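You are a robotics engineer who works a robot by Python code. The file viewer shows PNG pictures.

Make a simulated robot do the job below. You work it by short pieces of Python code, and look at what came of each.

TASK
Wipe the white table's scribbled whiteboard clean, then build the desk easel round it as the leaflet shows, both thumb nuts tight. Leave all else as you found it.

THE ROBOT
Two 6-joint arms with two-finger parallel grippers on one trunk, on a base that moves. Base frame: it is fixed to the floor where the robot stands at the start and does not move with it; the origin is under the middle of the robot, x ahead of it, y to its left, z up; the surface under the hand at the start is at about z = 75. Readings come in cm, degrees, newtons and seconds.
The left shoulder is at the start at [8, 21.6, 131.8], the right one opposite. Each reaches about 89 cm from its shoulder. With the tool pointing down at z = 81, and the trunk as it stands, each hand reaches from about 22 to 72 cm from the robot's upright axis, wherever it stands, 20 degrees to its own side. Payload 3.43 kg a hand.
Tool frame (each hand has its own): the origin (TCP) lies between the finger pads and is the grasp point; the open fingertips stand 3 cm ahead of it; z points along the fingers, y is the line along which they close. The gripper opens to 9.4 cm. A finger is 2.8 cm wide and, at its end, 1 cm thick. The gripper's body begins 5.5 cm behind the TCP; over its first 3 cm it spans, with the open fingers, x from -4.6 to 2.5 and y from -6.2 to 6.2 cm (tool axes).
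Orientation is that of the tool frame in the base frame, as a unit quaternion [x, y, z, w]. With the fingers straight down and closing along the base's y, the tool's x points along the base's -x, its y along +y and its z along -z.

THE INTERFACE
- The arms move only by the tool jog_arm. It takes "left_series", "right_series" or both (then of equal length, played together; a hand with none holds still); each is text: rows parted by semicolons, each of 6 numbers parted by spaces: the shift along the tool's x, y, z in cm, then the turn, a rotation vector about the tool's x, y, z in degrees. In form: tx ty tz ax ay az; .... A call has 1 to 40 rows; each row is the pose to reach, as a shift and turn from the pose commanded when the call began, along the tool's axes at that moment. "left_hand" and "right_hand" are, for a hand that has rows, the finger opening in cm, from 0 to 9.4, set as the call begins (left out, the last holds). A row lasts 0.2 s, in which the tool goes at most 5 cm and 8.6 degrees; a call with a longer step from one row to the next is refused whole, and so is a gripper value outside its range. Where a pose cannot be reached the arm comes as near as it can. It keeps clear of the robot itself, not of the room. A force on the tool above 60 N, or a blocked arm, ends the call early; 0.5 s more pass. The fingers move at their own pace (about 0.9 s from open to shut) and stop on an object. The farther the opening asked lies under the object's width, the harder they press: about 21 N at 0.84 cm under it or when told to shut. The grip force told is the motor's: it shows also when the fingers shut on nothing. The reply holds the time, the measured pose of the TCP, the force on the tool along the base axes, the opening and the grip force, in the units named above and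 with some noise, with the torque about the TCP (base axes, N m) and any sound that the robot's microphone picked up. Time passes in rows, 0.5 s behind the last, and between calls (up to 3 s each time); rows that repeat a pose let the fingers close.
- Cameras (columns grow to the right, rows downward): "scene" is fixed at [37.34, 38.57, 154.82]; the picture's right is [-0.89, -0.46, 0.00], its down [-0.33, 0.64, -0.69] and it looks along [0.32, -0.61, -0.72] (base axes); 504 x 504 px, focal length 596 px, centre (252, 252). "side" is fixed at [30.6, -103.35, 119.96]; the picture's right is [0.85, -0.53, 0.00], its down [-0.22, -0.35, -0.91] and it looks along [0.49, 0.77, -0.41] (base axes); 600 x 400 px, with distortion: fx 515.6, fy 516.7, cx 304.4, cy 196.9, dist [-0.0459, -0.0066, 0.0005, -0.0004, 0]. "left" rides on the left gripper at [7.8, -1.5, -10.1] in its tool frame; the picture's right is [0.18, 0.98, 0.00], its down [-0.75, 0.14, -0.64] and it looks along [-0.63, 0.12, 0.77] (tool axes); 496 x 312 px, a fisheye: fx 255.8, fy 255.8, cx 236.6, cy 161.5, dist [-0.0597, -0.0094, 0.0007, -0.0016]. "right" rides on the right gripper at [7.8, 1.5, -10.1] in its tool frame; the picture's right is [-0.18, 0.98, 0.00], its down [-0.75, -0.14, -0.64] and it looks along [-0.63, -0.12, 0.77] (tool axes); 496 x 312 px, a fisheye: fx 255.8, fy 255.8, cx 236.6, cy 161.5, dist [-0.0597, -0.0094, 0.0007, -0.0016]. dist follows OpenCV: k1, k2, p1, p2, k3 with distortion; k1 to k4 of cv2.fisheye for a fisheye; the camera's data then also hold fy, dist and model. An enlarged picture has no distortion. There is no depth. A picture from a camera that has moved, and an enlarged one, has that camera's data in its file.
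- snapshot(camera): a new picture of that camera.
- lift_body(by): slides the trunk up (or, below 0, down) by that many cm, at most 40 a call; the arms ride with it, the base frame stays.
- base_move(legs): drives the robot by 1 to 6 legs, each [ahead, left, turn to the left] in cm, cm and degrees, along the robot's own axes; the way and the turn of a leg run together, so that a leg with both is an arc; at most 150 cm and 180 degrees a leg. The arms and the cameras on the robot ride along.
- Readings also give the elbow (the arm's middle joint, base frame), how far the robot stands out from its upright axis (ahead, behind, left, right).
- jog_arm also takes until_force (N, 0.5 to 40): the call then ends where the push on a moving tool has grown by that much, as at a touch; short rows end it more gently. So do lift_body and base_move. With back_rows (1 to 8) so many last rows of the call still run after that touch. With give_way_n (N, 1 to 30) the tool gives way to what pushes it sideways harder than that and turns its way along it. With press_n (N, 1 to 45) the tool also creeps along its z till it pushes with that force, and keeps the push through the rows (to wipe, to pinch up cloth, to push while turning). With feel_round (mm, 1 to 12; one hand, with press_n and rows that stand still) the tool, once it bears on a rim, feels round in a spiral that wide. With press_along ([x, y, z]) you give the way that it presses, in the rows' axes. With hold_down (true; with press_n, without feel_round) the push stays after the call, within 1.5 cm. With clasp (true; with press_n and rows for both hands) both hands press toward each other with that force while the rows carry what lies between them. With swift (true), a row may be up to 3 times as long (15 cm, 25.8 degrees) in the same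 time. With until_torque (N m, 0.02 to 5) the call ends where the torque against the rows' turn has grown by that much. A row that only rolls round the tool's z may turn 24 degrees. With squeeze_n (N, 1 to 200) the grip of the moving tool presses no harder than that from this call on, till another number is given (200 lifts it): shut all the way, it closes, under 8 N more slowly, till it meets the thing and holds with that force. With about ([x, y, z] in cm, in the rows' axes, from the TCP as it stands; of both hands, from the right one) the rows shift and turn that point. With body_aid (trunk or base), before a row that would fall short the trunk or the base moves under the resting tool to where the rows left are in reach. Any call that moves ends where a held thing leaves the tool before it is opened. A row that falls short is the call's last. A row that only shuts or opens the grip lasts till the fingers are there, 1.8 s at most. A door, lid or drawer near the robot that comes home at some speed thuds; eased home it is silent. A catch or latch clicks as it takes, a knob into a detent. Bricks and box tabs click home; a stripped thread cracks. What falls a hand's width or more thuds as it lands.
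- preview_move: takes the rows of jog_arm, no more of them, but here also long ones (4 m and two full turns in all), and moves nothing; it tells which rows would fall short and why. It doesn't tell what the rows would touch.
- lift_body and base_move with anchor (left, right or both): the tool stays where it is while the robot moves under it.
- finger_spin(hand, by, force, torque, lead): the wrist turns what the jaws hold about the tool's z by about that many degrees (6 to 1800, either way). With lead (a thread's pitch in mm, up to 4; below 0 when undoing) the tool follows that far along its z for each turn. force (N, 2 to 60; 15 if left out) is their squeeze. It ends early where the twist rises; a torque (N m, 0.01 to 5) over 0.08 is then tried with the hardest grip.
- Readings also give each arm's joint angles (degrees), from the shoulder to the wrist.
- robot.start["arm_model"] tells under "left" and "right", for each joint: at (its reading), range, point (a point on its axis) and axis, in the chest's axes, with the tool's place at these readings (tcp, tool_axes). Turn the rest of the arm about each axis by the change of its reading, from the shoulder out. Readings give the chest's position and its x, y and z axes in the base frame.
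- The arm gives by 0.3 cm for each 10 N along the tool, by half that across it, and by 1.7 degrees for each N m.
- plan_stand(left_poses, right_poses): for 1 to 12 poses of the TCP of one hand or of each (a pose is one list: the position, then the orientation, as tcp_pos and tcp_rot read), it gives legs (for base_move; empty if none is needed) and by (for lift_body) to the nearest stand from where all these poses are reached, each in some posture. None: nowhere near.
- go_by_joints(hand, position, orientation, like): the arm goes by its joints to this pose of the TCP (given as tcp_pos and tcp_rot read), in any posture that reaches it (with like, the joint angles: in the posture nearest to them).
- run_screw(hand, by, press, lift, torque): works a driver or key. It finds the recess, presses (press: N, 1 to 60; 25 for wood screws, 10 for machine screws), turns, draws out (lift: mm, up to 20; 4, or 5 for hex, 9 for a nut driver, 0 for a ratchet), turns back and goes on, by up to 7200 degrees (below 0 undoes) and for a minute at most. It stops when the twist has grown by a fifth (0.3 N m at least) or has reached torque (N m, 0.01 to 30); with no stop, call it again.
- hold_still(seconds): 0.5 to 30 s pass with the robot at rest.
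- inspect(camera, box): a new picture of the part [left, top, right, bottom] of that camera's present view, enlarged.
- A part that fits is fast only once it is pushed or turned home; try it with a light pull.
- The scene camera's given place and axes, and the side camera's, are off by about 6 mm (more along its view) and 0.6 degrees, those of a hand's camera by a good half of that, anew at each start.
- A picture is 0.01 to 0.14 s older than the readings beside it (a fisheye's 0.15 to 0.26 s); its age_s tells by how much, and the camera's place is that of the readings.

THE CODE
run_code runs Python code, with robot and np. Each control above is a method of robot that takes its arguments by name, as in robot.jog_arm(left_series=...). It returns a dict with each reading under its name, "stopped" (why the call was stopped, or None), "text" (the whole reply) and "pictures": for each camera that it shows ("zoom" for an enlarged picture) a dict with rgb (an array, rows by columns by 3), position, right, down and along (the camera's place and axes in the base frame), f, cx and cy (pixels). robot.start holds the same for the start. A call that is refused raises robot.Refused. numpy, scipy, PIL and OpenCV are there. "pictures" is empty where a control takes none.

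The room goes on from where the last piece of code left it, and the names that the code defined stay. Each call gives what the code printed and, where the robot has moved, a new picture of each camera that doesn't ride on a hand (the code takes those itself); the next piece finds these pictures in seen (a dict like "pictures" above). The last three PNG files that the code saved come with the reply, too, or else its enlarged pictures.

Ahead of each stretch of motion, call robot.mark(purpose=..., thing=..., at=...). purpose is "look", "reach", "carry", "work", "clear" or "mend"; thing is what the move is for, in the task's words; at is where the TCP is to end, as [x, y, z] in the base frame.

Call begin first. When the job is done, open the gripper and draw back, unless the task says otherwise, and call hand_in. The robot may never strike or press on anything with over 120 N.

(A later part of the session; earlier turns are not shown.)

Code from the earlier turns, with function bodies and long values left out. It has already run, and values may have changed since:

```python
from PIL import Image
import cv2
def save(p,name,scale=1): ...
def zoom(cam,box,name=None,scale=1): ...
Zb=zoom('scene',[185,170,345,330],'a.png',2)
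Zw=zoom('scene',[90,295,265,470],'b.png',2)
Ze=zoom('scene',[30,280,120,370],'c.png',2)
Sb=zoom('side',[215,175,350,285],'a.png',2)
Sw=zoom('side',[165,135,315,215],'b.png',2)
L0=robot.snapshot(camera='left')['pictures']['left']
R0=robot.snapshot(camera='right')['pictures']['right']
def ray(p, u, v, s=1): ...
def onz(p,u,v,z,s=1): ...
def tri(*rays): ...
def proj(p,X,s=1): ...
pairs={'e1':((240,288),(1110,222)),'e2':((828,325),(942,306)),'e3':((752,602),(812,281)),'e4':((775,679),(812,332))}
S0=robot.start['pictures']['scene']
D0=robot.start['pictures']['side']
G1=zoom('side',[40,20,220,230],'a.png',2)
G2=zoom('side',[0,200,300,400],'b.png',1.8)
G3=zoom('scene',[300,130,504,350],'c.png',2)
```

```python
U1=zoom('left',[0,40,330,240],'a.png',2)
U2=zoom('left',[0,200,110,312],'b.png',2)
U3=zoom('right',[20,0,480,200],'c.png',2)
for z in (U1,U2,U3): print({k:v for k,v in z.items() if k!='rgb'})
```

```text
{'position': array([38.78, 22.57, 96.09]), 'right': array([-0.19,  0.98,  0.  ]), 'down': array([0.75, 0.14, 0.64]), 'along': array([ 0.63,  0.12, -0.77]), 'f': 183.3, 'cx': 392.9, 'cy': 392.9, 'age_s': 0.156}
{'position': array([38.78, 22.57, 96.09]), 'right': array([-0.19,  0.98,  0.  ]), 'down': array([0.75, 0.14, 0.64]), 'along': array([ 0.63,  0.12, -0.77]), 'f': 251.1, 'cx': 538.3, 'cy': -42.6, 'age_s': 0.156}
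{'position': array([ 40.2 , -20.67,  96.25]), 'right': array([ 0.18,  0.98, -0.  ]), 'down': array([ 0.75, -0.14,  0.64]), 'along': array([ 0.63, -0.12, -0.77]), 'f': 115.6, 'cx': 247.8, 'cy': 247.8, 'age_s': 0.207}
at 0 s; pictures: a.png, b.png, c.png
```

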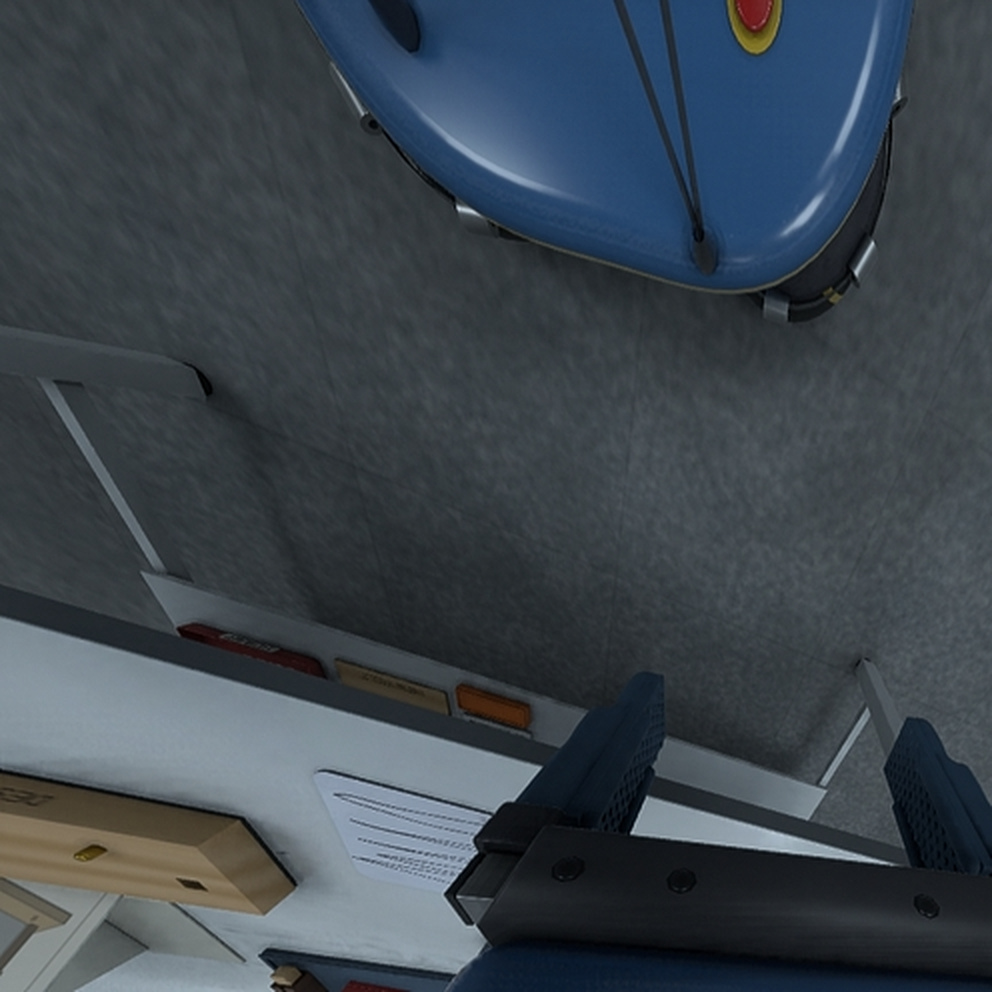

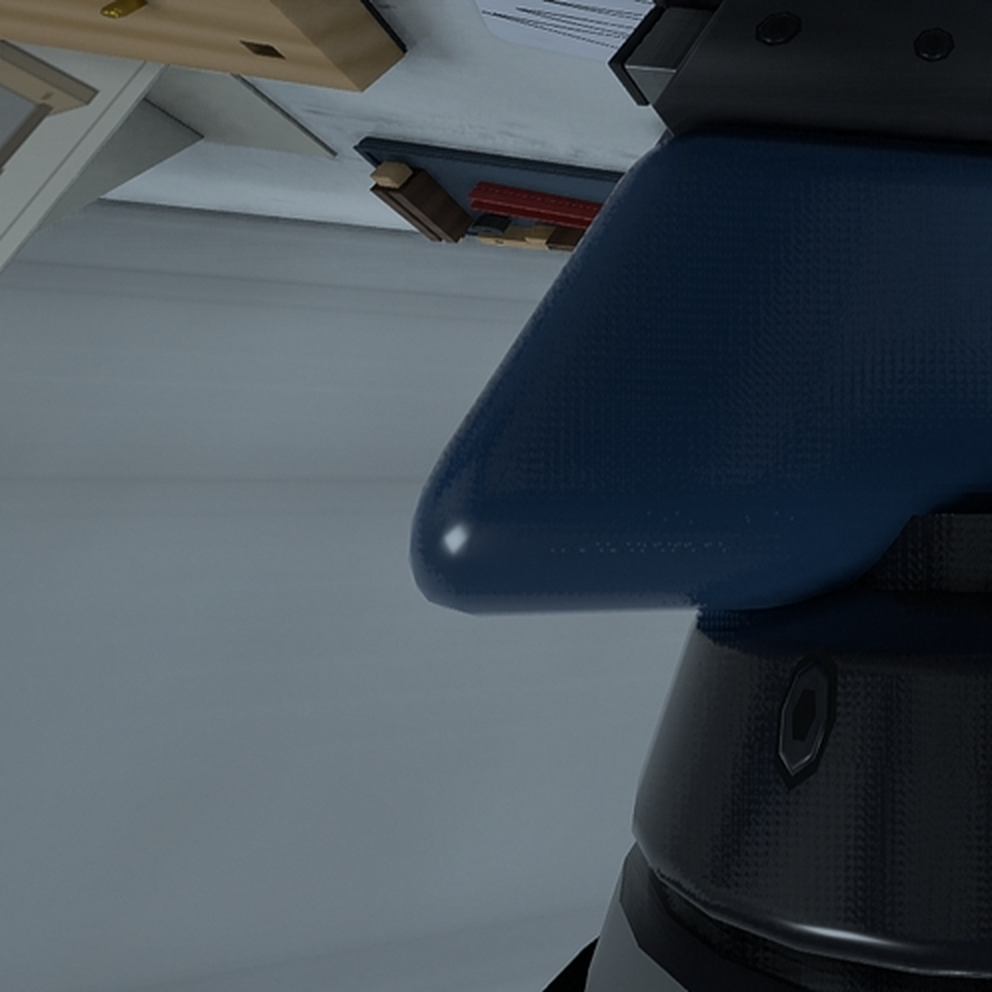

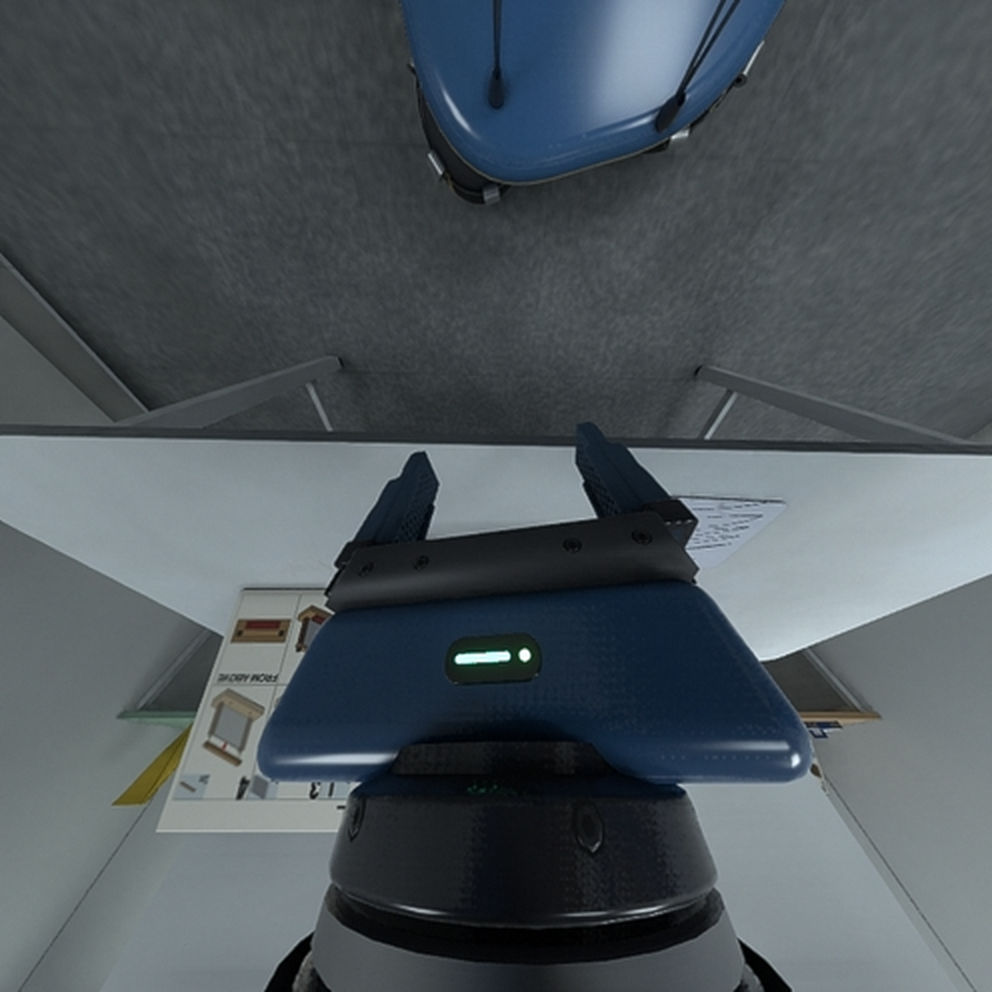

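```python
print('strutL',tri(ray(U1,704,262,2),ray(U3,668,120,2)))
print('strutR',tri(ray(U1,408,42,2),ray(U3,497,98,2)))
print('legR',tri(ray(U1,208,382,2),ray(U3,339,363,2)),onz(G3,540,950,0,2))
print('legL',tri(ray(U1,862,662,2),ray(U3,699,372,2)))
print('crossR',tri(ray(U1,45,380,2),ray(U3,311,383,2)))
print('crossL',tri(ray(U1,868,710,2),ray(U3,733,392,2)))
for z in (15,20,25): print(z,onz(U1,142,572,z,2),onz(U1,826,789,z,2))
print('base front',onz(U1,790,320,8,2),onz(U3,487,203,8,2),onz(U1,620,275,25,2))
# strut direction: planes from 2 cams
def plane(p,a,b,s):
    o,d1=ray(p,*a,s);_,d2=ray(p,*b,s);n=np.cross(d1,d2);return n/np.linalg.norm(n),o
n1,o1=plane(U1,(702,235),(641,0),2); n2,o2=plane(U3,(680,95),(733,0),2)
d=np.cross(n1,n2);d/=d[2];print('strut dir',d)
print('strutR side', tri(ray(G2,108,660,1.8),ray(U3,497,98,2)))
for uv in [(0,135),(100,110),(180,105),(245,20),(0,170),(100,128)]: print(uv,onz(S0,*uv,75.4))
T1=zoom('scene',[0,150,100,270],'a.png',2)
T2=zoom('scene',[65,150,165,230],'b.png',2)
T3=zoom('scene',[0,60,190,250],'c.png',2)
```

```text
strutL (array([22.95, 10.57, 28.91]), [0.17, 0.17])
strutR (array([ 15.82, -16.07,  28.09]), [0.11, 0.11])
legR (array([ 45.65, -80.32,   0.21]), [0.7, 0.7]) [ 45.66 -80.94   0.  ]
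legL (array([72.42, 49.27,  1.1 ]), [0.83, 0.83])
crossR (array([ 47.72, -77.63,  22.71]), [0.36, 0.36])
crossL (array([75.61, 49.08, 19.04]), [0.38, 0.38])
15 [ 75.5  -97.12  15.  ] [104.67  46.87  15.  ]
20 [ 73.24 -89.74  20.  ] [100.61  45.37  20.  ]
25 [ 70.97 -82.36  25.  ] [96.55 43.87 25.  ]
base front [20.64 19.86  8.  ] [ 21.67 -19.54   8.  ] [24.57  0.28 25.  ]
strut dir [-0.23 -0.07  1.  ]
strutR side (array([ 24.74, -17.76,  51.53]), [0.45, 0.45])
(0, 135) [139.24 -34.97  75.4 ]
(100, 110) [125.32 -53.47  75.4 ]
(180, 105) [109.54 -64.    75.4 ]
(245, 20) [ 116.44 -110.76   75.4 ]
(0, 170) [130.24 -25.48  75.4 ]
(100, 128) [120.8  -47.52  75.4 ]
at 0 s; pictures: a.png, b.png, c.png
```

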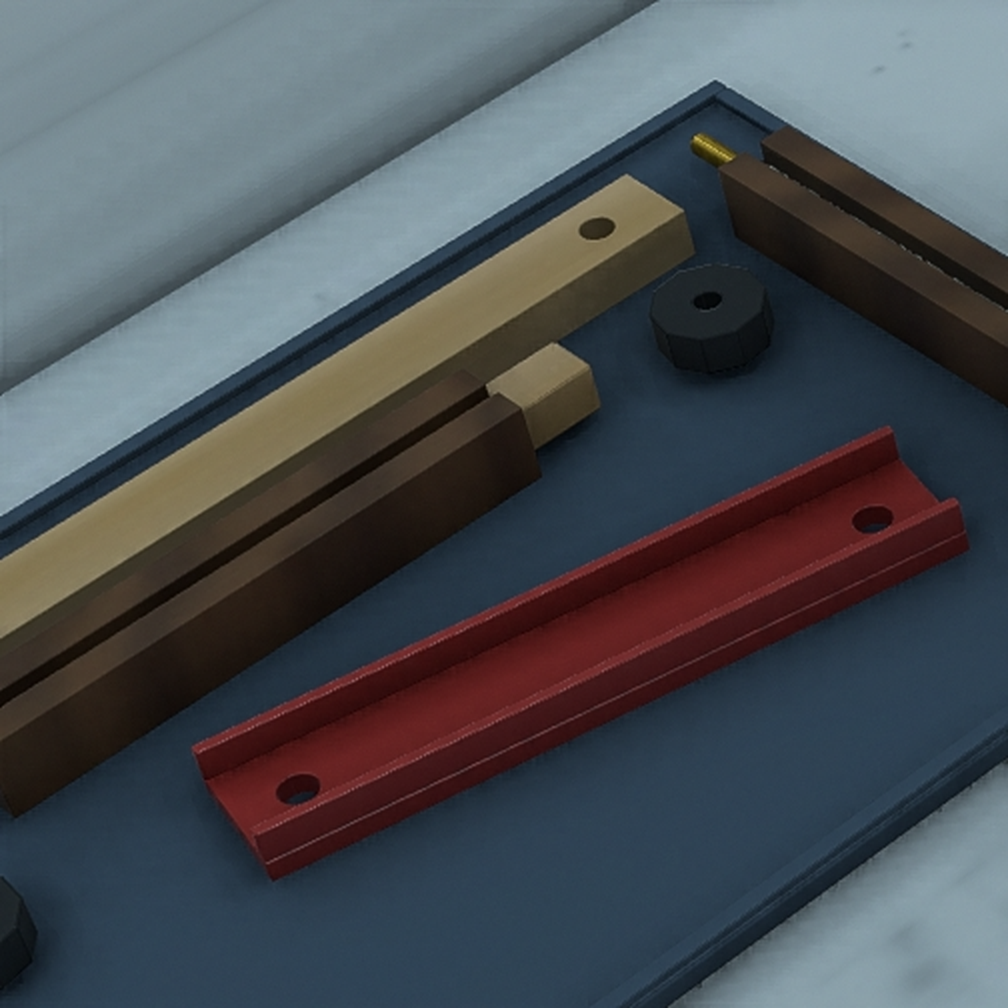

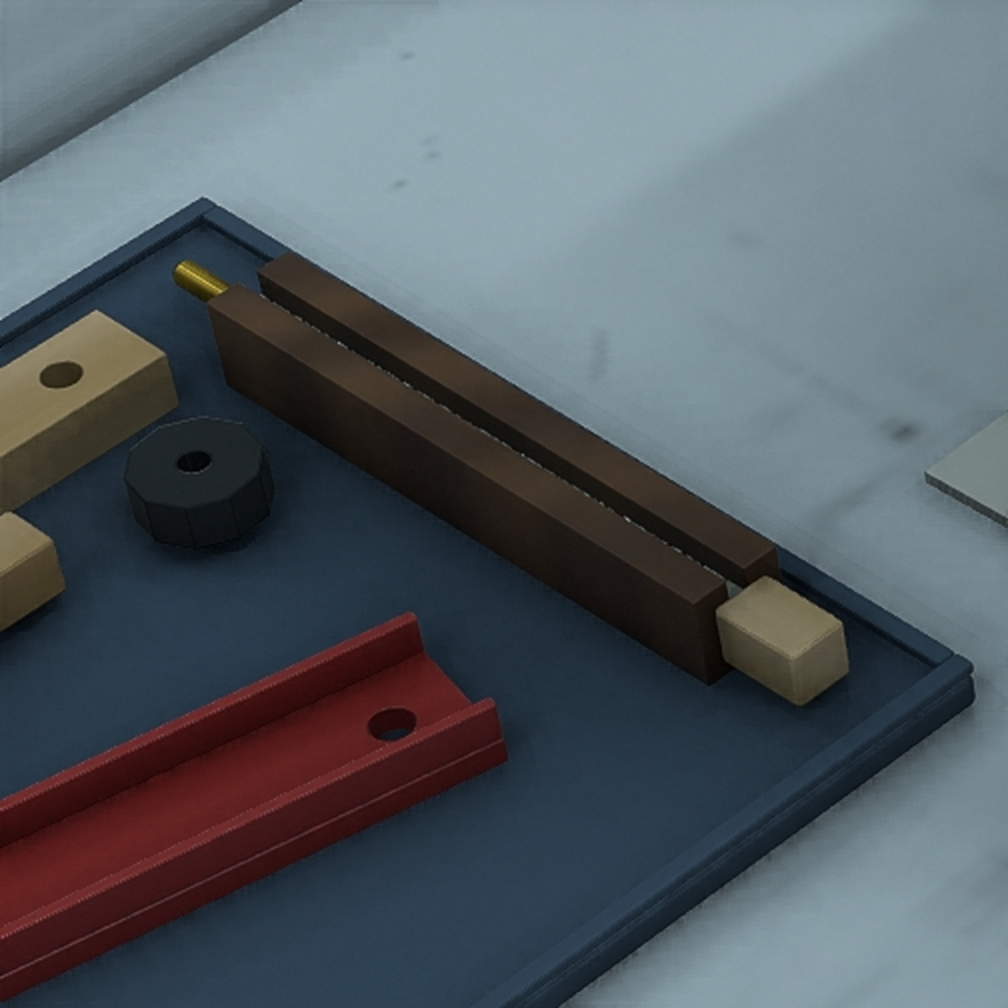

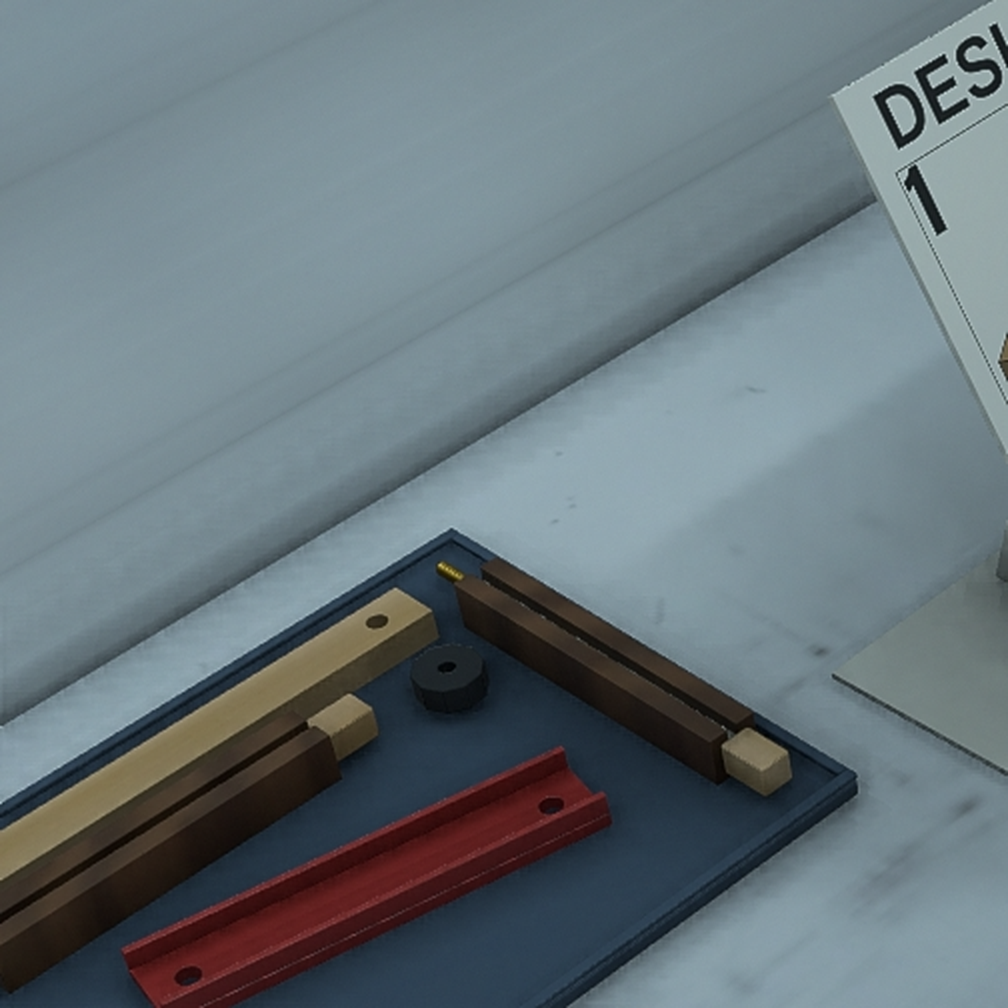

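```python
TH=np.radians(-12.3)
N=np.array([np.cos(TH),np.sin(TH),0]);V=np.array([-np.sin(TH),np.cos(TH),0]);Zv=np.array([0,0,1.])
def tf(p): p=np.array(p); return np.array([p@N,p@V,p[2]])
def ft(u,v,z): return u*N+v*V+z*Zv
zt=75.45
for uv in [(180,500),(250,418),(345,315),(495,150)]: print('edge',tf(onz(S0,*uv,zt)))
print('edge',tf(onz(Zw,1005,638,zt,2)),tf(onz(Zw,675,1005,zt,2)),tf(onz(G3,975,62,zt,2)),tf(onz(G2,735,705,zt,1.8)),tf(onz(G2,575,50,zt,1.8)))
print('far edge',tf(onz(T3,875,203,zt,2)),tf(onz(T3,5,722,zt,2)))
print('board',[tf(onz(Zw,*uv,75.7,2)) for uv in [(555,120),(75,520),(75,575),(380,855),(440,860),(920,402),(915,350),(608,117)]])
print('eraser',[tf(onz(Ze,*uv,77.5,2)) for uv in [(240,288),(828,325),(740,592),(137,548)]],tf(onz(Ze,122,470,77.5,2)),tf(onz(Ze,850,420,77.5,2)))
for k,p in dict(holeL=[73.14,-20.49,78.8],holeR=[69.22,-40.87,78.89],pinL=[68.89,-23.22,79.83],pinR=[66.27,-36.93,79.91],nl=[67.66,-16.39,78.75],fl=[77.56,-18.22,78.75],fr=[72.49,-44.61,78.88],nr=[62.66,-42.78,78.85],legR=[45.6,-80.5,0],legL=[72.4,49.3,0],shelf=[100.6,45.4,20],shelf2=[73.2,-89.7,20]).items(): print(k,tf(p))
print('tray',[tf(onz(S0,*uv,76.2)) for uv in [(26,303),(161,207),(86,160),(0,282)]])
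zf=75.85
print('postA bottom',tf(onz(T2,710,684,zf,2)),tf(onz(T2,227,384,zf,2)))
for h in (2.0,2.2,2.4,2.6):print(h,'postA top',[tf(onz(T2,*uv,zf+h,2)) for uv in [(696,603),(775,547),(289,251),(207,303),(725,582),(742,570)]])
print('postB',tf(onz(T1,541,476,zf,2)),tf(onz(T1,15,815,zf,2)),[tf(onz(T1,*uv,zf+2.2,2)) for uv in [(522,407),(466,368),(0,733)]],tf(onz(T1,599,405,zf+.4,2)))
print('bar',tf(onz(T1,694,253,zf,2)),[tf(onz(T1,*uv,zf+1.5,2)) for uv in [(684,210),(628,175),(597,228),(0,637),(0,562)]])
print('nut',tf(onz(T2,194,461,zf+1.5,2)),tf(onz(T2,125,470,zf+1.5,2)),tf(onz(T2,265,452,zf+1.5,2)), tf(onz(T1,35,930,zf+1,2)))
print('ledge',tf(onz(T1,275,880,zf,2)),tf(onz(T1,969,546,zf,2)),[tf(onz(T1,*uv,zf+1.3,2)) for uv in [(260,836),(958,503),(890,427),(192,745)]],tf(onz(T1,298,789,zf+.5,2)),tf(onz(T1,872,519,zf+.5,2)))
print('leaflet',tf(onz(S0,229,225,zt)),tf(onz(S0,345,128,zt)),tf(onz(S0,158,188,zt)))
print('leaflet top',tf(tri(ray(S0,158,78),ray(D0,397,80))[0]))
```

```text
edge [54.92 28.22 75.45]
edge [55.33 13.29 75.45]
edge [ 55.06 -11.26  75.45]
edge [ 54.79 -70.35  75.45]
edge [54.96 10.41 75.45] [54.96 22.9  75.45] [ 55.51 -72.88  75.45] [ 55.83 -49.98  75.45] [55.44  1.02 75.45]
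far edge [125.55 -38.94  75.45] [125.3    7.65  75.45]
board [array([75.26,  5.85, 75.7 ]), array([75.84, 23.36, 75.7 ]), array([74.59, 24.44, 75.7 ]), array([62.96, 24.78, 75.7 ]), array([61.74, 23.94, 75.7 ]), array([61.05,  6.47, 75.7 ]), array([62.21,  5.28, 75.7 ]), array([74.15,  4.8 , 75.7 ])]
eraser [array([92.79, 19.41, 77.5 ]), array([85.58, 14.35, 77.5 ]), array([82.87, 18.31, 77.5 ]), array([90.09, 23.27, 77.5 ])] [91.39 22.56 77.5 ] [84.  15.3 77.5]
holeL [75.83 -4.44 78.8 ]
holeR [ 76.34 -25.19  78.89]
pinL [72.26 -8.01 79.83]
pinR [ 72.62 -21.96  79.91]
nl [69.6  -1.6  78.75]
fl [79.66 -1.28 78.75]
fr [ 80.33 -28.14  78.88]
nr [ 70.34 -28.45  78.85]
legR [ 61.7  -68.94   0.  ]
legL [60.24 63.59  0.  ]
shelf [88.62 65.79 20.  ]
shelf2 [ 90.63 -72.05  20.  ]
tray [array([97.64, 21.33, 76.2 ]), array([ 97.34, -10.06,  76.2 ]), array([120.39, -10.38,  76.2 ]), array([105.03,  21.39,  76.2 ])]
postA bottom [101.37  -6.93  75.85] [115.81  -6.89  75.85]
2.0 postA top [array([101.44,  -7.02,  77.85]), array([101.47,  -9.12,  77.85]), array([115.96,  -9.15,  77.85]), array([115.93,  -6.98,  77.85]), array([101.46,  -7.8 ,  77.85]), array([101.47,  -8.25,  77.85])]
2.2 postA top [array([101.25,  -6.88,  78.05]), array([101.28,  -8.98,  78.05]), array([115.73,  -9.01,  78.05]), array([115.7 ,  -6.84,  78.05]), array([101.27,  -7.66,  78.05]), array([101.28,  -8.11,  78.05])]
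2.4 postA top [array([101.06,  -6.75,  78.25]), array([101.09,  -8.84,  78.25]), array([115.5 ,  -8.87,  78.25]), array([115.47,  -6.71,  78.25]), array([101.08,  -7.52,  78.25]), array([101.09,  -7.97,  78.25])]
2.6 postA top [array([100.87,  -6.61,  78.45]), array([100.9 ,  -8.7 ,  78.45]), array([115.28,  -8.72,  78.45]), array([115.25,  -6.57,  78.45]), array([100.89,  -7.38,  78.45]), array([100.9 ,  -7.83,  78.45])]
postB [112.43   1.74  75.85] [112.44  16.09  75.85] [array([112.34,   1.74,  78.05]), array([114.45,   1.7 ,  78.05]), array([112.47,  15.67,  78.05])] [112.96  -0.5   76.25]
bar [116.09  -5.82  75.85] [array([115.89,  -5.75,  77.35]), array([118.02,  -5.75,  77.35]), array([116.98,  -3.96,  77.35]), array([115.85,  13.62,  77.35]), array([117.95,  12.19,  77.35])]
nut [112.78  -3.92  77.35] [113.62  -2.87  77.35] [111.91  -5.    77.35] [108.13  18.19  76.85]
ledge [106.41  13.66  75.85] [102.86  -3.04  75.85] [array([106.45,  13.59,  77.15]), array([102.92,  -3.05,  77.15]), array([106.13,  -3.8 ,  77.15]), array([109.9 ,  12.86,  77.15])] [107.81  11.87  76.35] [104.81  -1.92  76.35]
leaflet [ 84.24 -15.28  75.45] [ 84.79 -56.37  75.45] [102.62 -14.27  75.45]
leaflet top [ 98.32 -14.35 101.83]
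at 0 s; pictures: none, as the robot has not moved
```

```python
import time, pickle
from scipy.spatial.transform import Rotation as Rot, Slerp
REF={}
for nm,cam,box in [('holeL','scene',[190,225,274,309]),('holeR','scene',[255,175,339,259]),('trayR','scene',[55,150,139,234]),('trayR2','scene',[85,165,169,249]),('trayL','scene',[0,195,84,279]),('trayM','scene',[0,160,84,244]),
   ('sholeL','side',[220,180,320,246]),('sholeR','side',[245,212,345,278]),('sboard','side',[165,150,265,216]),('ser','side',[240,130,340,196]),('stray','side',[290,125,390,191]),('sgrip','side',[85,140,205,220]),('grip','scene',[325,240,409,324])]:
    REF[nm]=zoom(cam,box)
save(REF['sgrip'],'a.png',2);save(REF['grip'],'b.png',2);save(REF['stray'],'c.png',2)
AM=robot.start['arm_model']
def fk(h,q,full=False):
    m=AM[h];R=np.eye(3);t=np.zeros(3);pts=[]
    for i in range(7):
        p=np.array(m['point'][i]);pts.append(R@p+t)
        a=np.array(m['axis'][i])
        if np.linalg.norm(a)<.5: continue
        Ri=Rot.from_rotvec(a/np.linalg.norm(a)*np.radians(q[i]-m['at'][i])).as_matrix()
        t=R@(p-Ri@p)+t;R=R@Ri
    P=R@np.array(m['tcp'])+t; Rt=R@np.array(m['tool_axes']).T
    return (P,Rt,pts) if full else (P,Rt)
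for h in ('left','right'):
    P,R_,pts=fk(h,[0,0,0,0,0,0,0],True);print(h,P,R_,np.array(pts))
    P,R_,pts=fk(h,[0,0,0,90,0,0,0],True);print(h,P,R_,np.array(pts))
st=robot.start
print(st['text'])
```

```text
left [  7.98  21.56 -88.48] [[-1.  0.  0.]
 [-0.  1.  0.]
 [-0.  0. -1.]] [[  7.97  21.56  10.21]
 [  7.97  21.56   0.02]
 [  7.98  21.57 -10.85]
 [ 11.68  21.56 -36.22]
 [  7.98  21.56 -46.39]
 [  7.98  21.56 -67.98]
 [  7.99  21.56 -74.98]]
left [ 63.94  21.56 -39.92] [[ 0. -0.  1.]
 [ 0.  1.  0.]
 [-1.  0.  0.]] [[  7.97  21.56  10.21]
 [  7.97  21.56   0.02]
 [  7.98  21.57 -10.85]
 [ 11.68  21.56 -36.22]
 [ 21.85  21.56 -39.92]
 [ 43.44  21.56 -39.92]
 [ 50.44  21.56 -39.91]]
right [  8.   -21.56 -88.48] [[-1. -0.  0.]
 [-0.  1.  0.]
 [-0.  0. -1.]] [[  7.97 -21.56  10.21]
 [  7.97 -21.56   0.02]
 [  7.98 -21.56 -10.85]
 [ 11.68 -21.56 -36.22]
 [  7.99 -21.56 -46.38]
 [  7.99 -21.57 -67.98]
 [  7.99 -21.57 -74.98]]
right [ 63.94 -21.56 -39.9 ] [[ 0. -0.  1.]
 [-0.  1.  0.]
 [-1. -0.  0.]] [[  7.97 -21.56  10.21]
 [  7.97 -21.56   0.02]
 [  7.98 -21.56 -10.85]
 [ 11.68 -21.56 -36.22]
 [ 21.84 -21.56 -39.92]
 [ 43.44 -21.57 -39.91]
 [ 50.44 -21.56 -39.91]]
time: 0.0
left_tcp_pos: [46.56, 24.13, 86.03]
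left_tcp_rot: [0.0, 1.0, 0.0, 0.001]
left_ft_force: [-0.4, 0.4, 0.5]
left_torque: [-0.02, -0.04, -0.02]
left_width: 9.42
left_grip_force: 0.0
left_joint angles: [3.8, 7.4, 0.0, 107.9, 0.0, -115.2, -3.8]
left_elbow: [16.36, 21.77, 96.15]
right_tcp_pos: [47.96, -22.08, 86.13]
right_tcp_rot: [0.0, 1.0, -0.001, 0.0]
right_ft_force: [-0.7, -0.1, -0.3]
right_torque: [-0.02, 0.01, 0.0]
right_width: 9.43
right_grip_force: 0.1
right_joint angles: [0.8, 9.4, 0.0, 105.4, 0.0, -114.8, -0.8]
right_elbow: [17.51, -21.77, 96.73]
trunk travel left (down, up): [-65.0, 19.0]
robot x, y, heading: [-0.01, -0.05, 0.1]
stands out: [52.6, 33.2, 30.5, 30.4]
chest position: [0.07, 0.09, 131.82]
chest axes: [[1.0, 0.0, -0.0002], [0.0, 1.0, 0.0], [0.0002, 0.0, 1.0]]
at 0 s; pictures: a.png, b.png, c.png
```

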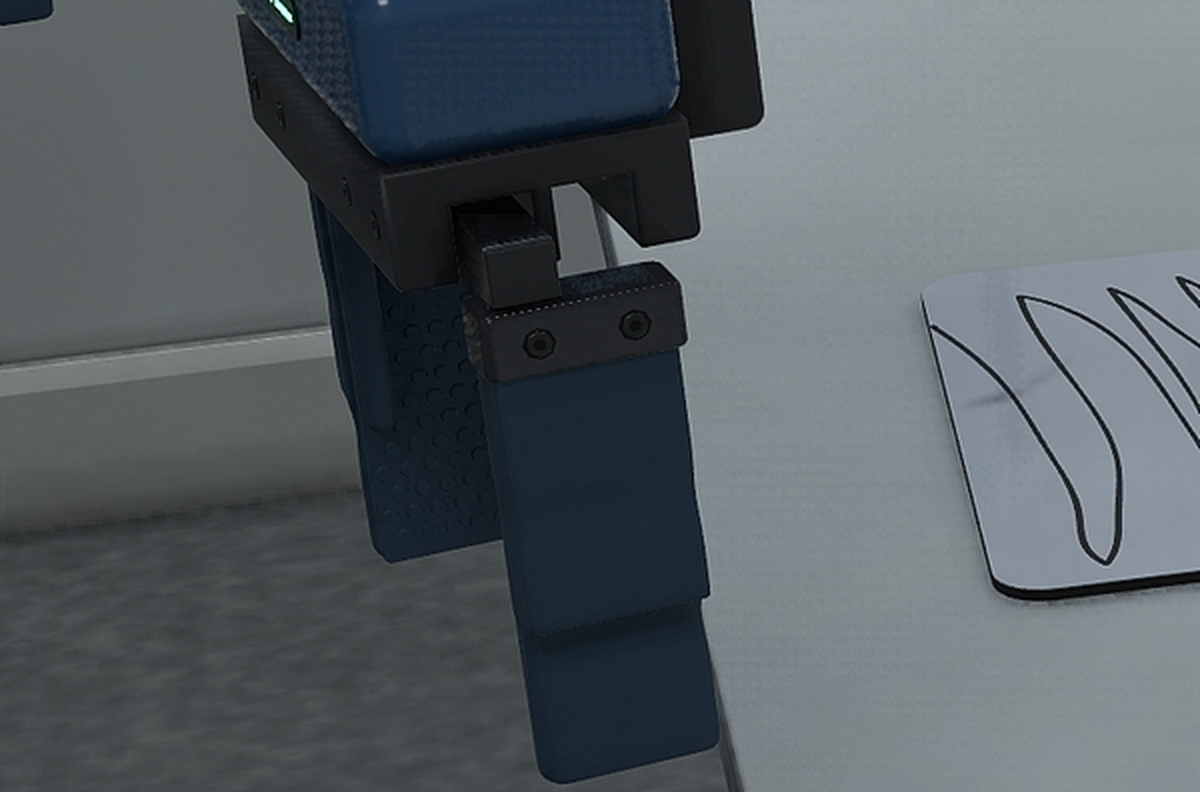

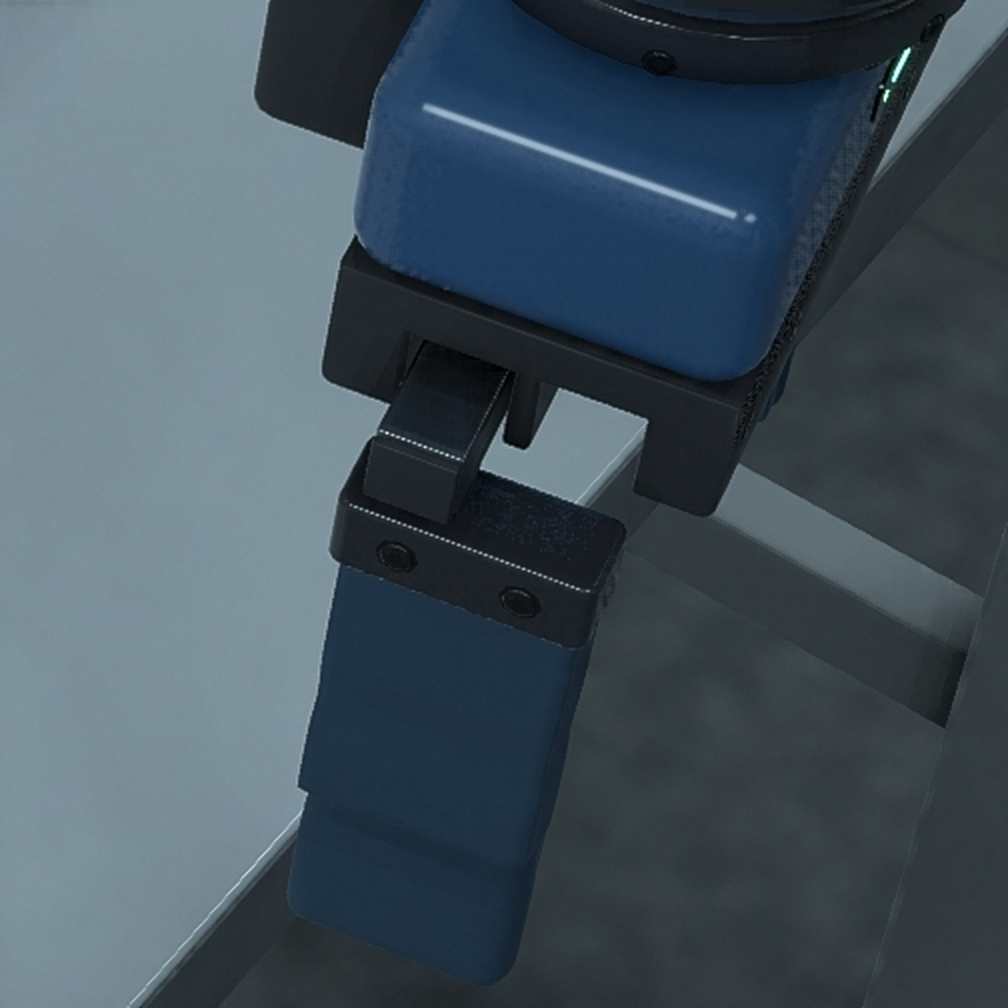

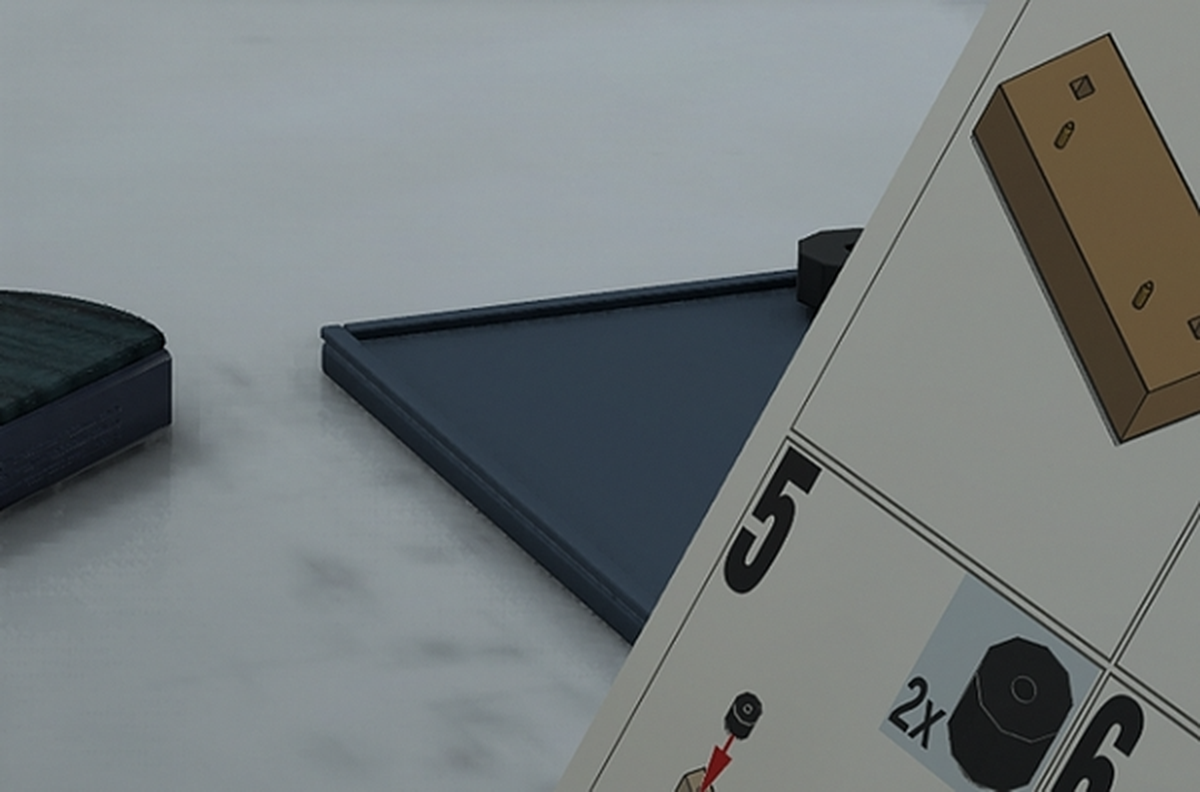

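```python
FL=zoom('left',[50,70,410,290],'a.png',2.4)
FR=zoom('right',[75,70,425,290],'b.png',2.4)
def pose(r,h): return np.array(r[h+'_tcp_pos'],float),Rot.from_quat(r[h+'_tcp_rot']).as_matrix()
def cam_in_tool(p,P,R):
    q=dict(p);q['position']=R.T@(p['position']-P)
    for k in('right','down','along'): q[k]=R.T@p[k]
    return q
np.set_printoptions(precision=3,suppress=True,linewidth=150)
for h,p in(('left',FL),('right',FR)):
    q=cam_in_tool(p,*pose(st,h));print({k:v for k,v in q.items() if k!='rgb'})
    for sy in(-1,1):
        print(sy,[proj(q,[x,sy*y,3],2.4).round(0) for x,y in((1.4,4.71),(-1.4,4.71),(1.4,5.71))])
print(type(st['left_tcp_pos']),st['left_tcp_pos'],st['left_tcp_rot'],st['left_joint angles'])
```

```text
{'position': array([  7.76 ,  -1.56 , -10.076]), 'right': array([ 0.185,  0.983, -0.002]), 'down': array([-0.753,  0.141, -0.642]), 'along': array([-0.631,  0.12 ,  0.767]), 'f': 232.9, 'cx': 264.2, 'cy': 215.6, 'age_s': 0.156}
-1 [array([459., 352.]), array([460., 448.]), array([417., 345.])]
1 [array([822., 415.]), array([785., 497.]), array([858., 421.])]
{'position': array([  7.76 ,   1.39 , -10.123]), 'right': array([-0.183,  0.983, -0.001]), 'down': array([-0.754, -0.141, -0.642]), 'along': array([-0.631, -0.117,  0.767]), 'f': 242.7, 'cx': 215.1, 'cy': 213.9, 'age_s': 0.207}
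-1 [array([326., 405.]), array([364., 491.]), array([289., 411.])]
1 [array([705., 340.]), array([703., 439.]), array([749., 332.])]
<class 'list'> [46.56, 24.13, 86.03] [0.0, 1.0, 0.0, 0.001] [3.8, 7.4, 0.0, 107.9, 0.0, -115.2, -3.8]
at 0 s; pictures: a.png, b.png
```

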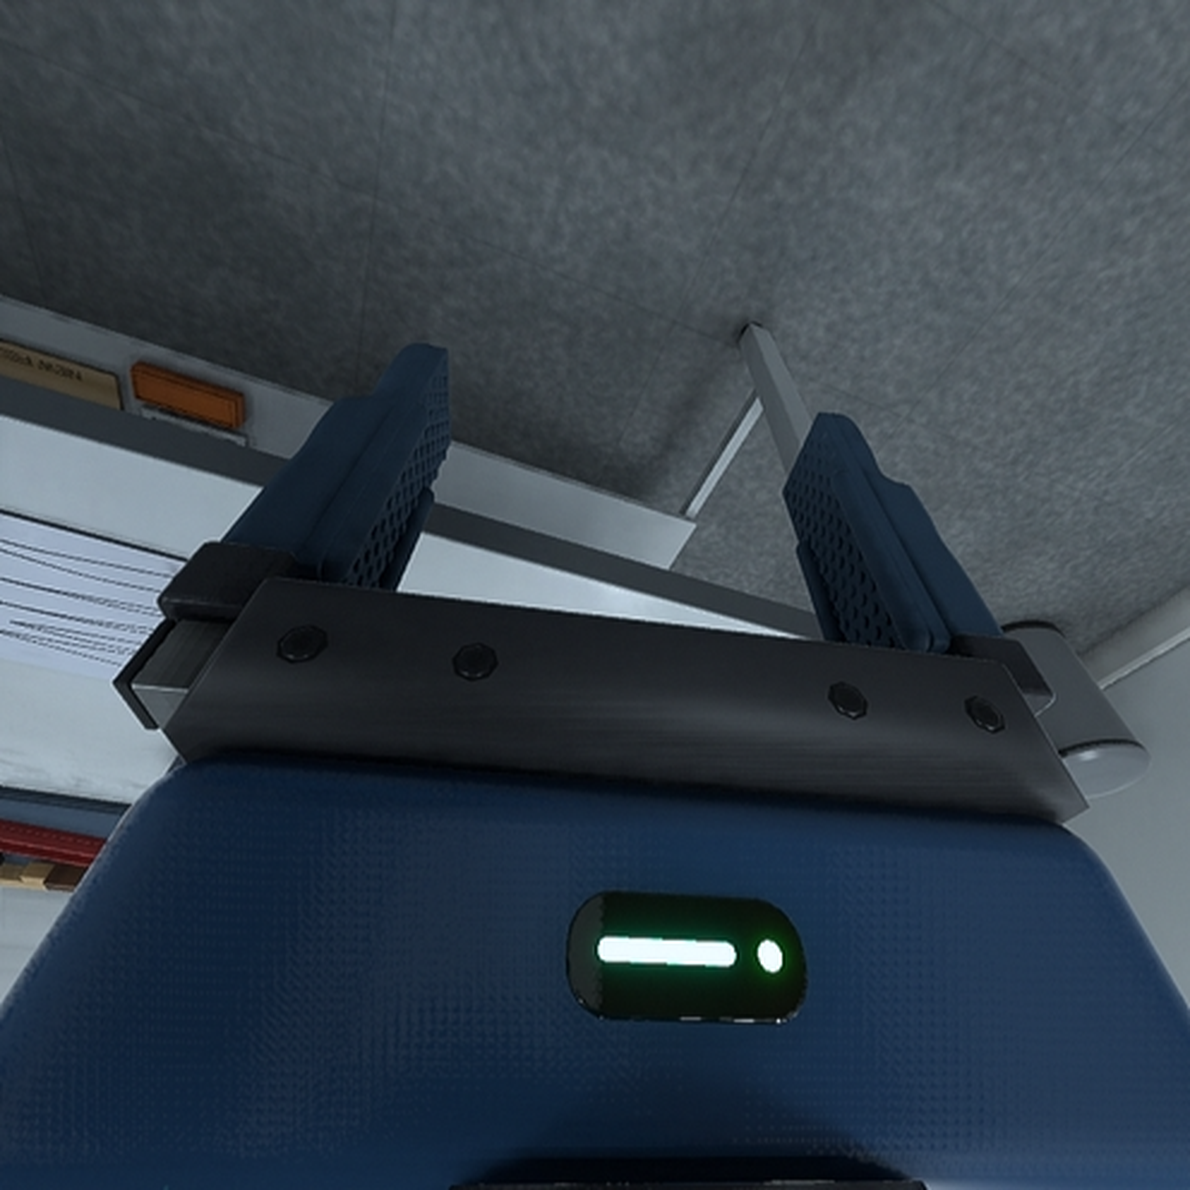

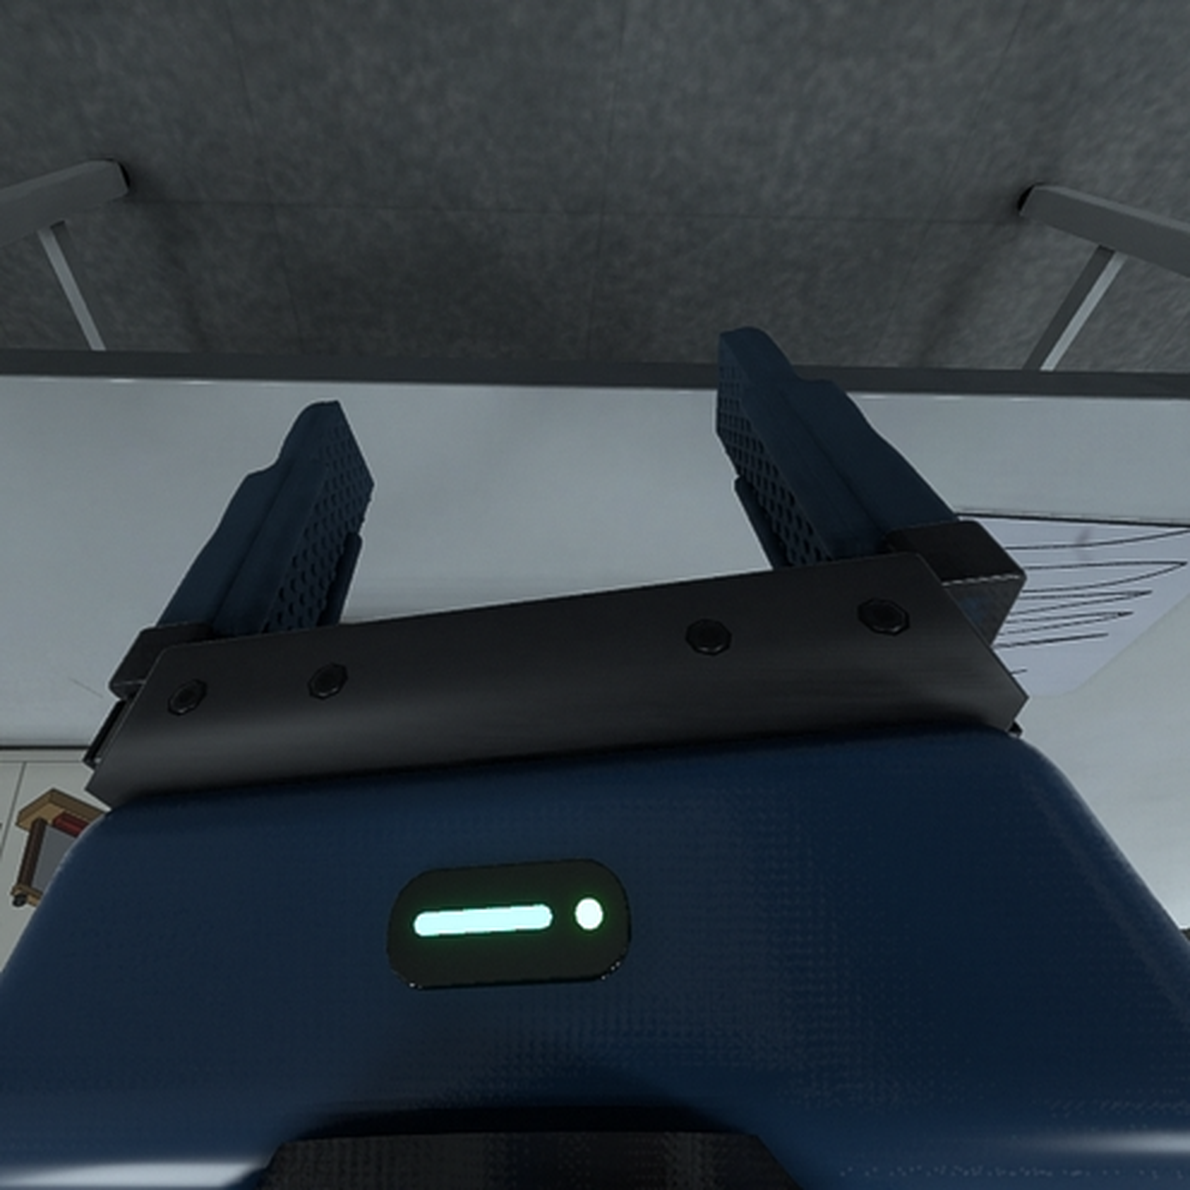

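```python
qL=cam_in_tool(FL,*pose(st,'left'));qR=cam_in_tool(FR,*pose(st,'right'))
def onplane(p,u,v,n,c,s=1):
    o,d=ray(p,u,v,s);n=np.array(n,float);return o+d*(c-o@n)/(d@n)
for q,pts in((qL,[(267,578),(1001,662),(163,728),(1089,806),(302,644),(475,661),(848,700),(984,714)]),(qR,[(162,649),(919,553),(86,789),(1029,698),(187,696),(327,680),(708,637),(884,616)])):
    print(np.array([onplane(q,*uv,[1,0,0],2.5,2.4) for uv in pts]))
# right gripper from the two fixed cams (in tool frame)
P,R_=pose(st,'right')
for nm,a,b in[('rail corner',None,None)]: pass
for uv in [(384,176),(399,291),(686,113),(700,236),(545,782),(718,745),(540,344),(636,325)]:
    print(uv,R_.T@(onplane(REF['sgrip'],*uv,[0,1,0],P[1]-(4.8 if uv[1]<300 else 5.7 if uv[1]>700 else 6.1),2)-P))
for uv in [(343,262),(322,375),(742,408),(712,516),(287,912),(505,987),(396,556),(519,601)]:
    print(uv,R_.T@(onplane(REF['grip'],*uv,[0,1,0],P[1]+(4.8 if uv[1]<520 else 5.7 if uv[1]>700 else 6.1),2)-P))
r=robot.snapshot(camera='left');print(r.keys());print(r['text'])
r=robot.preview_move(left_series='0 0 -1 0 0 0');print(r.keys());print(r['text'])
```

```text
[[ 2.5   -4.786 -5.664]
 [ 2.5    4.425 -5.589]
 [ 2.5   -4.786 -7.485]
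 [ 2.5    4.445 -7.445]
 [ 2.5   -4.06  -6.477]
 [ 2.5   -2.308 -6.457]
 [ 2.5    1.973 -6.439]
 [ 2.5    3.73  -6.428]]
[[ 2.5   -4.28  -5.433]
 [ 2.5    4.989 -5.412]
 [ 2.5   -4.234 -7.252]
 [ 2.5    4.981 -7.245]
 [ 2.5   -3.557 -6.213]
 [ 2.5   -1.804 -6.212]
 [ 2.5    2.48  -6.218]
 [ 2.5    4.254 -6.206]]
(384, 176) [ 1.659 -4.815 -7.561]
(399, 291) [ 1.698 -4.811 -5.688]
(686, 113) [-3.024 -4.815 -7.715]
(700, 236) [-2.999 -4.811 -5.66 ]
(545, 782) [ 0.8   -5.695  2.638]
(718, 745) [-2.007 -5.695  2.711]
(540, 344) [ 0.002 -6.11  -4.885]
(636, 325) [-1.492 -6.11  -4.888]
(343, 262) [-2.366  4.784 -8.253]
(322, 375) [-2.371  4.787 -6.301]
(742, 408) [ 2.414  4.784 -8.197]
(712, 516) [ 2.378  4.787 -6.308]
(287, 912) [-1.382  5.705  2.324]
(505, 987) [1.445 5.704 2.143]
(396, 556) [-0.831  6.09  -5.234]
(519, 601) [ 0.67   6.09  -5.242]
dict_keys(['stopped', 'text', 'taken', 'pictures'])
taken
dict_keys(['stopped', 'text', 'left hand would fall short', 'pictures'])
left hand would fall short: row 1 (row 1: joint 5 at its end (1 is at the shoulder); short by 0.9 cm and 0.0 degrees; the last pose is in reach with the trunk moved by 5.0 cm; with body_aid the robot looks for a place from which the rows are in reach)
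at 0 s; pictures: scene, side
```

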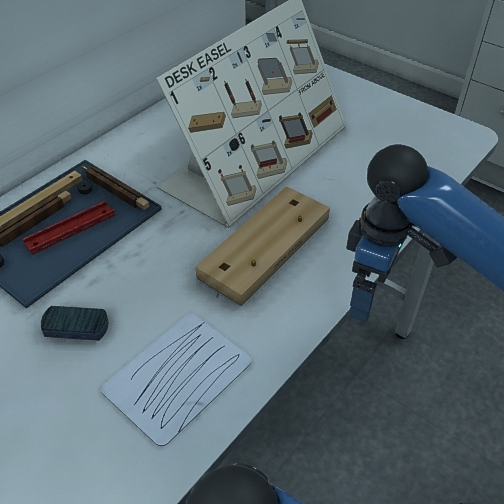

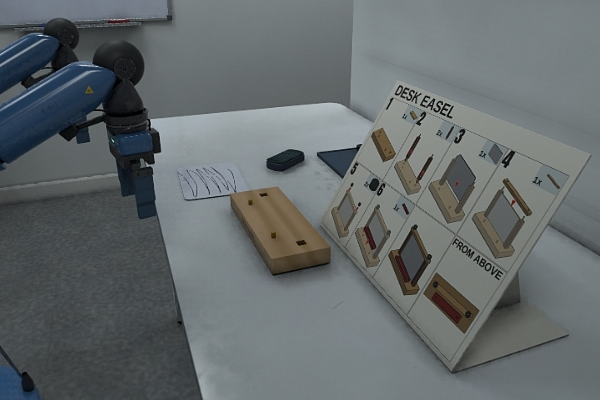

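```python
def grid(im,step=50,col=(255,255,0)):
    im=np.ascontiguousarray(im.copy())
    for x in range(0,im.shape[1],step):
        cv2.line(im,(x,0),(x,6 if x%100 else 12),col,1)
        if x%100==0: cv2.putText(im,str(x),(x+2,24),0,0.4,col,1)
    for y in range(0,im.shape[0],step):
        cv2.line(im,(0,y),(6 if y%100 else 12,y),col,1)
        if y%100==0: cv2.putText(im,str(y),(14,y+4),0,0.4,col,1)
    return im
def up(p,s=2,gamma=1.0):
    im=cv2.resize(p['rgb'],None,fx=s,fy=s,interpolation=cv2.INTER_CUBIC)
    if gamma!=1: im=(255*(im/255.)**gamma).astype(np.uint8)
    return im
FZ={}
FZ['L-']=zoom('left',[105,80,185,160]);FZ['L+']=zoom('left',[280,105,360,185])
FZ['R-']=zoom('right',[110,105,190,185]);FZ['R+']=zoom('right',[295,78,375,158])
Image.fromarray(np.hstack([grid(up(FZ['L-'],1.5,.6)),grid(up(FZ['L+'],1.5,.6))])).save('a.png')
Image.fromarray(np.hstack([grid(up(FZ['R-'],1.5,.6)),grid(up(FZ['R+'],1.5,.6))])).save('b.png')
print([(k,v['f'],v['rgb'].shape) for k,v in FZ.items()])
```

```text
[('L-', 1232.7, (496, 496, 3)), ('L+', 1327.5, (496, 496, 3)), ('R-', 1310.1, (496, 496, 3)), ('R+', 1190.2, (496, 496, 3))]
at 0 s; pictures: a.png, b.png
```

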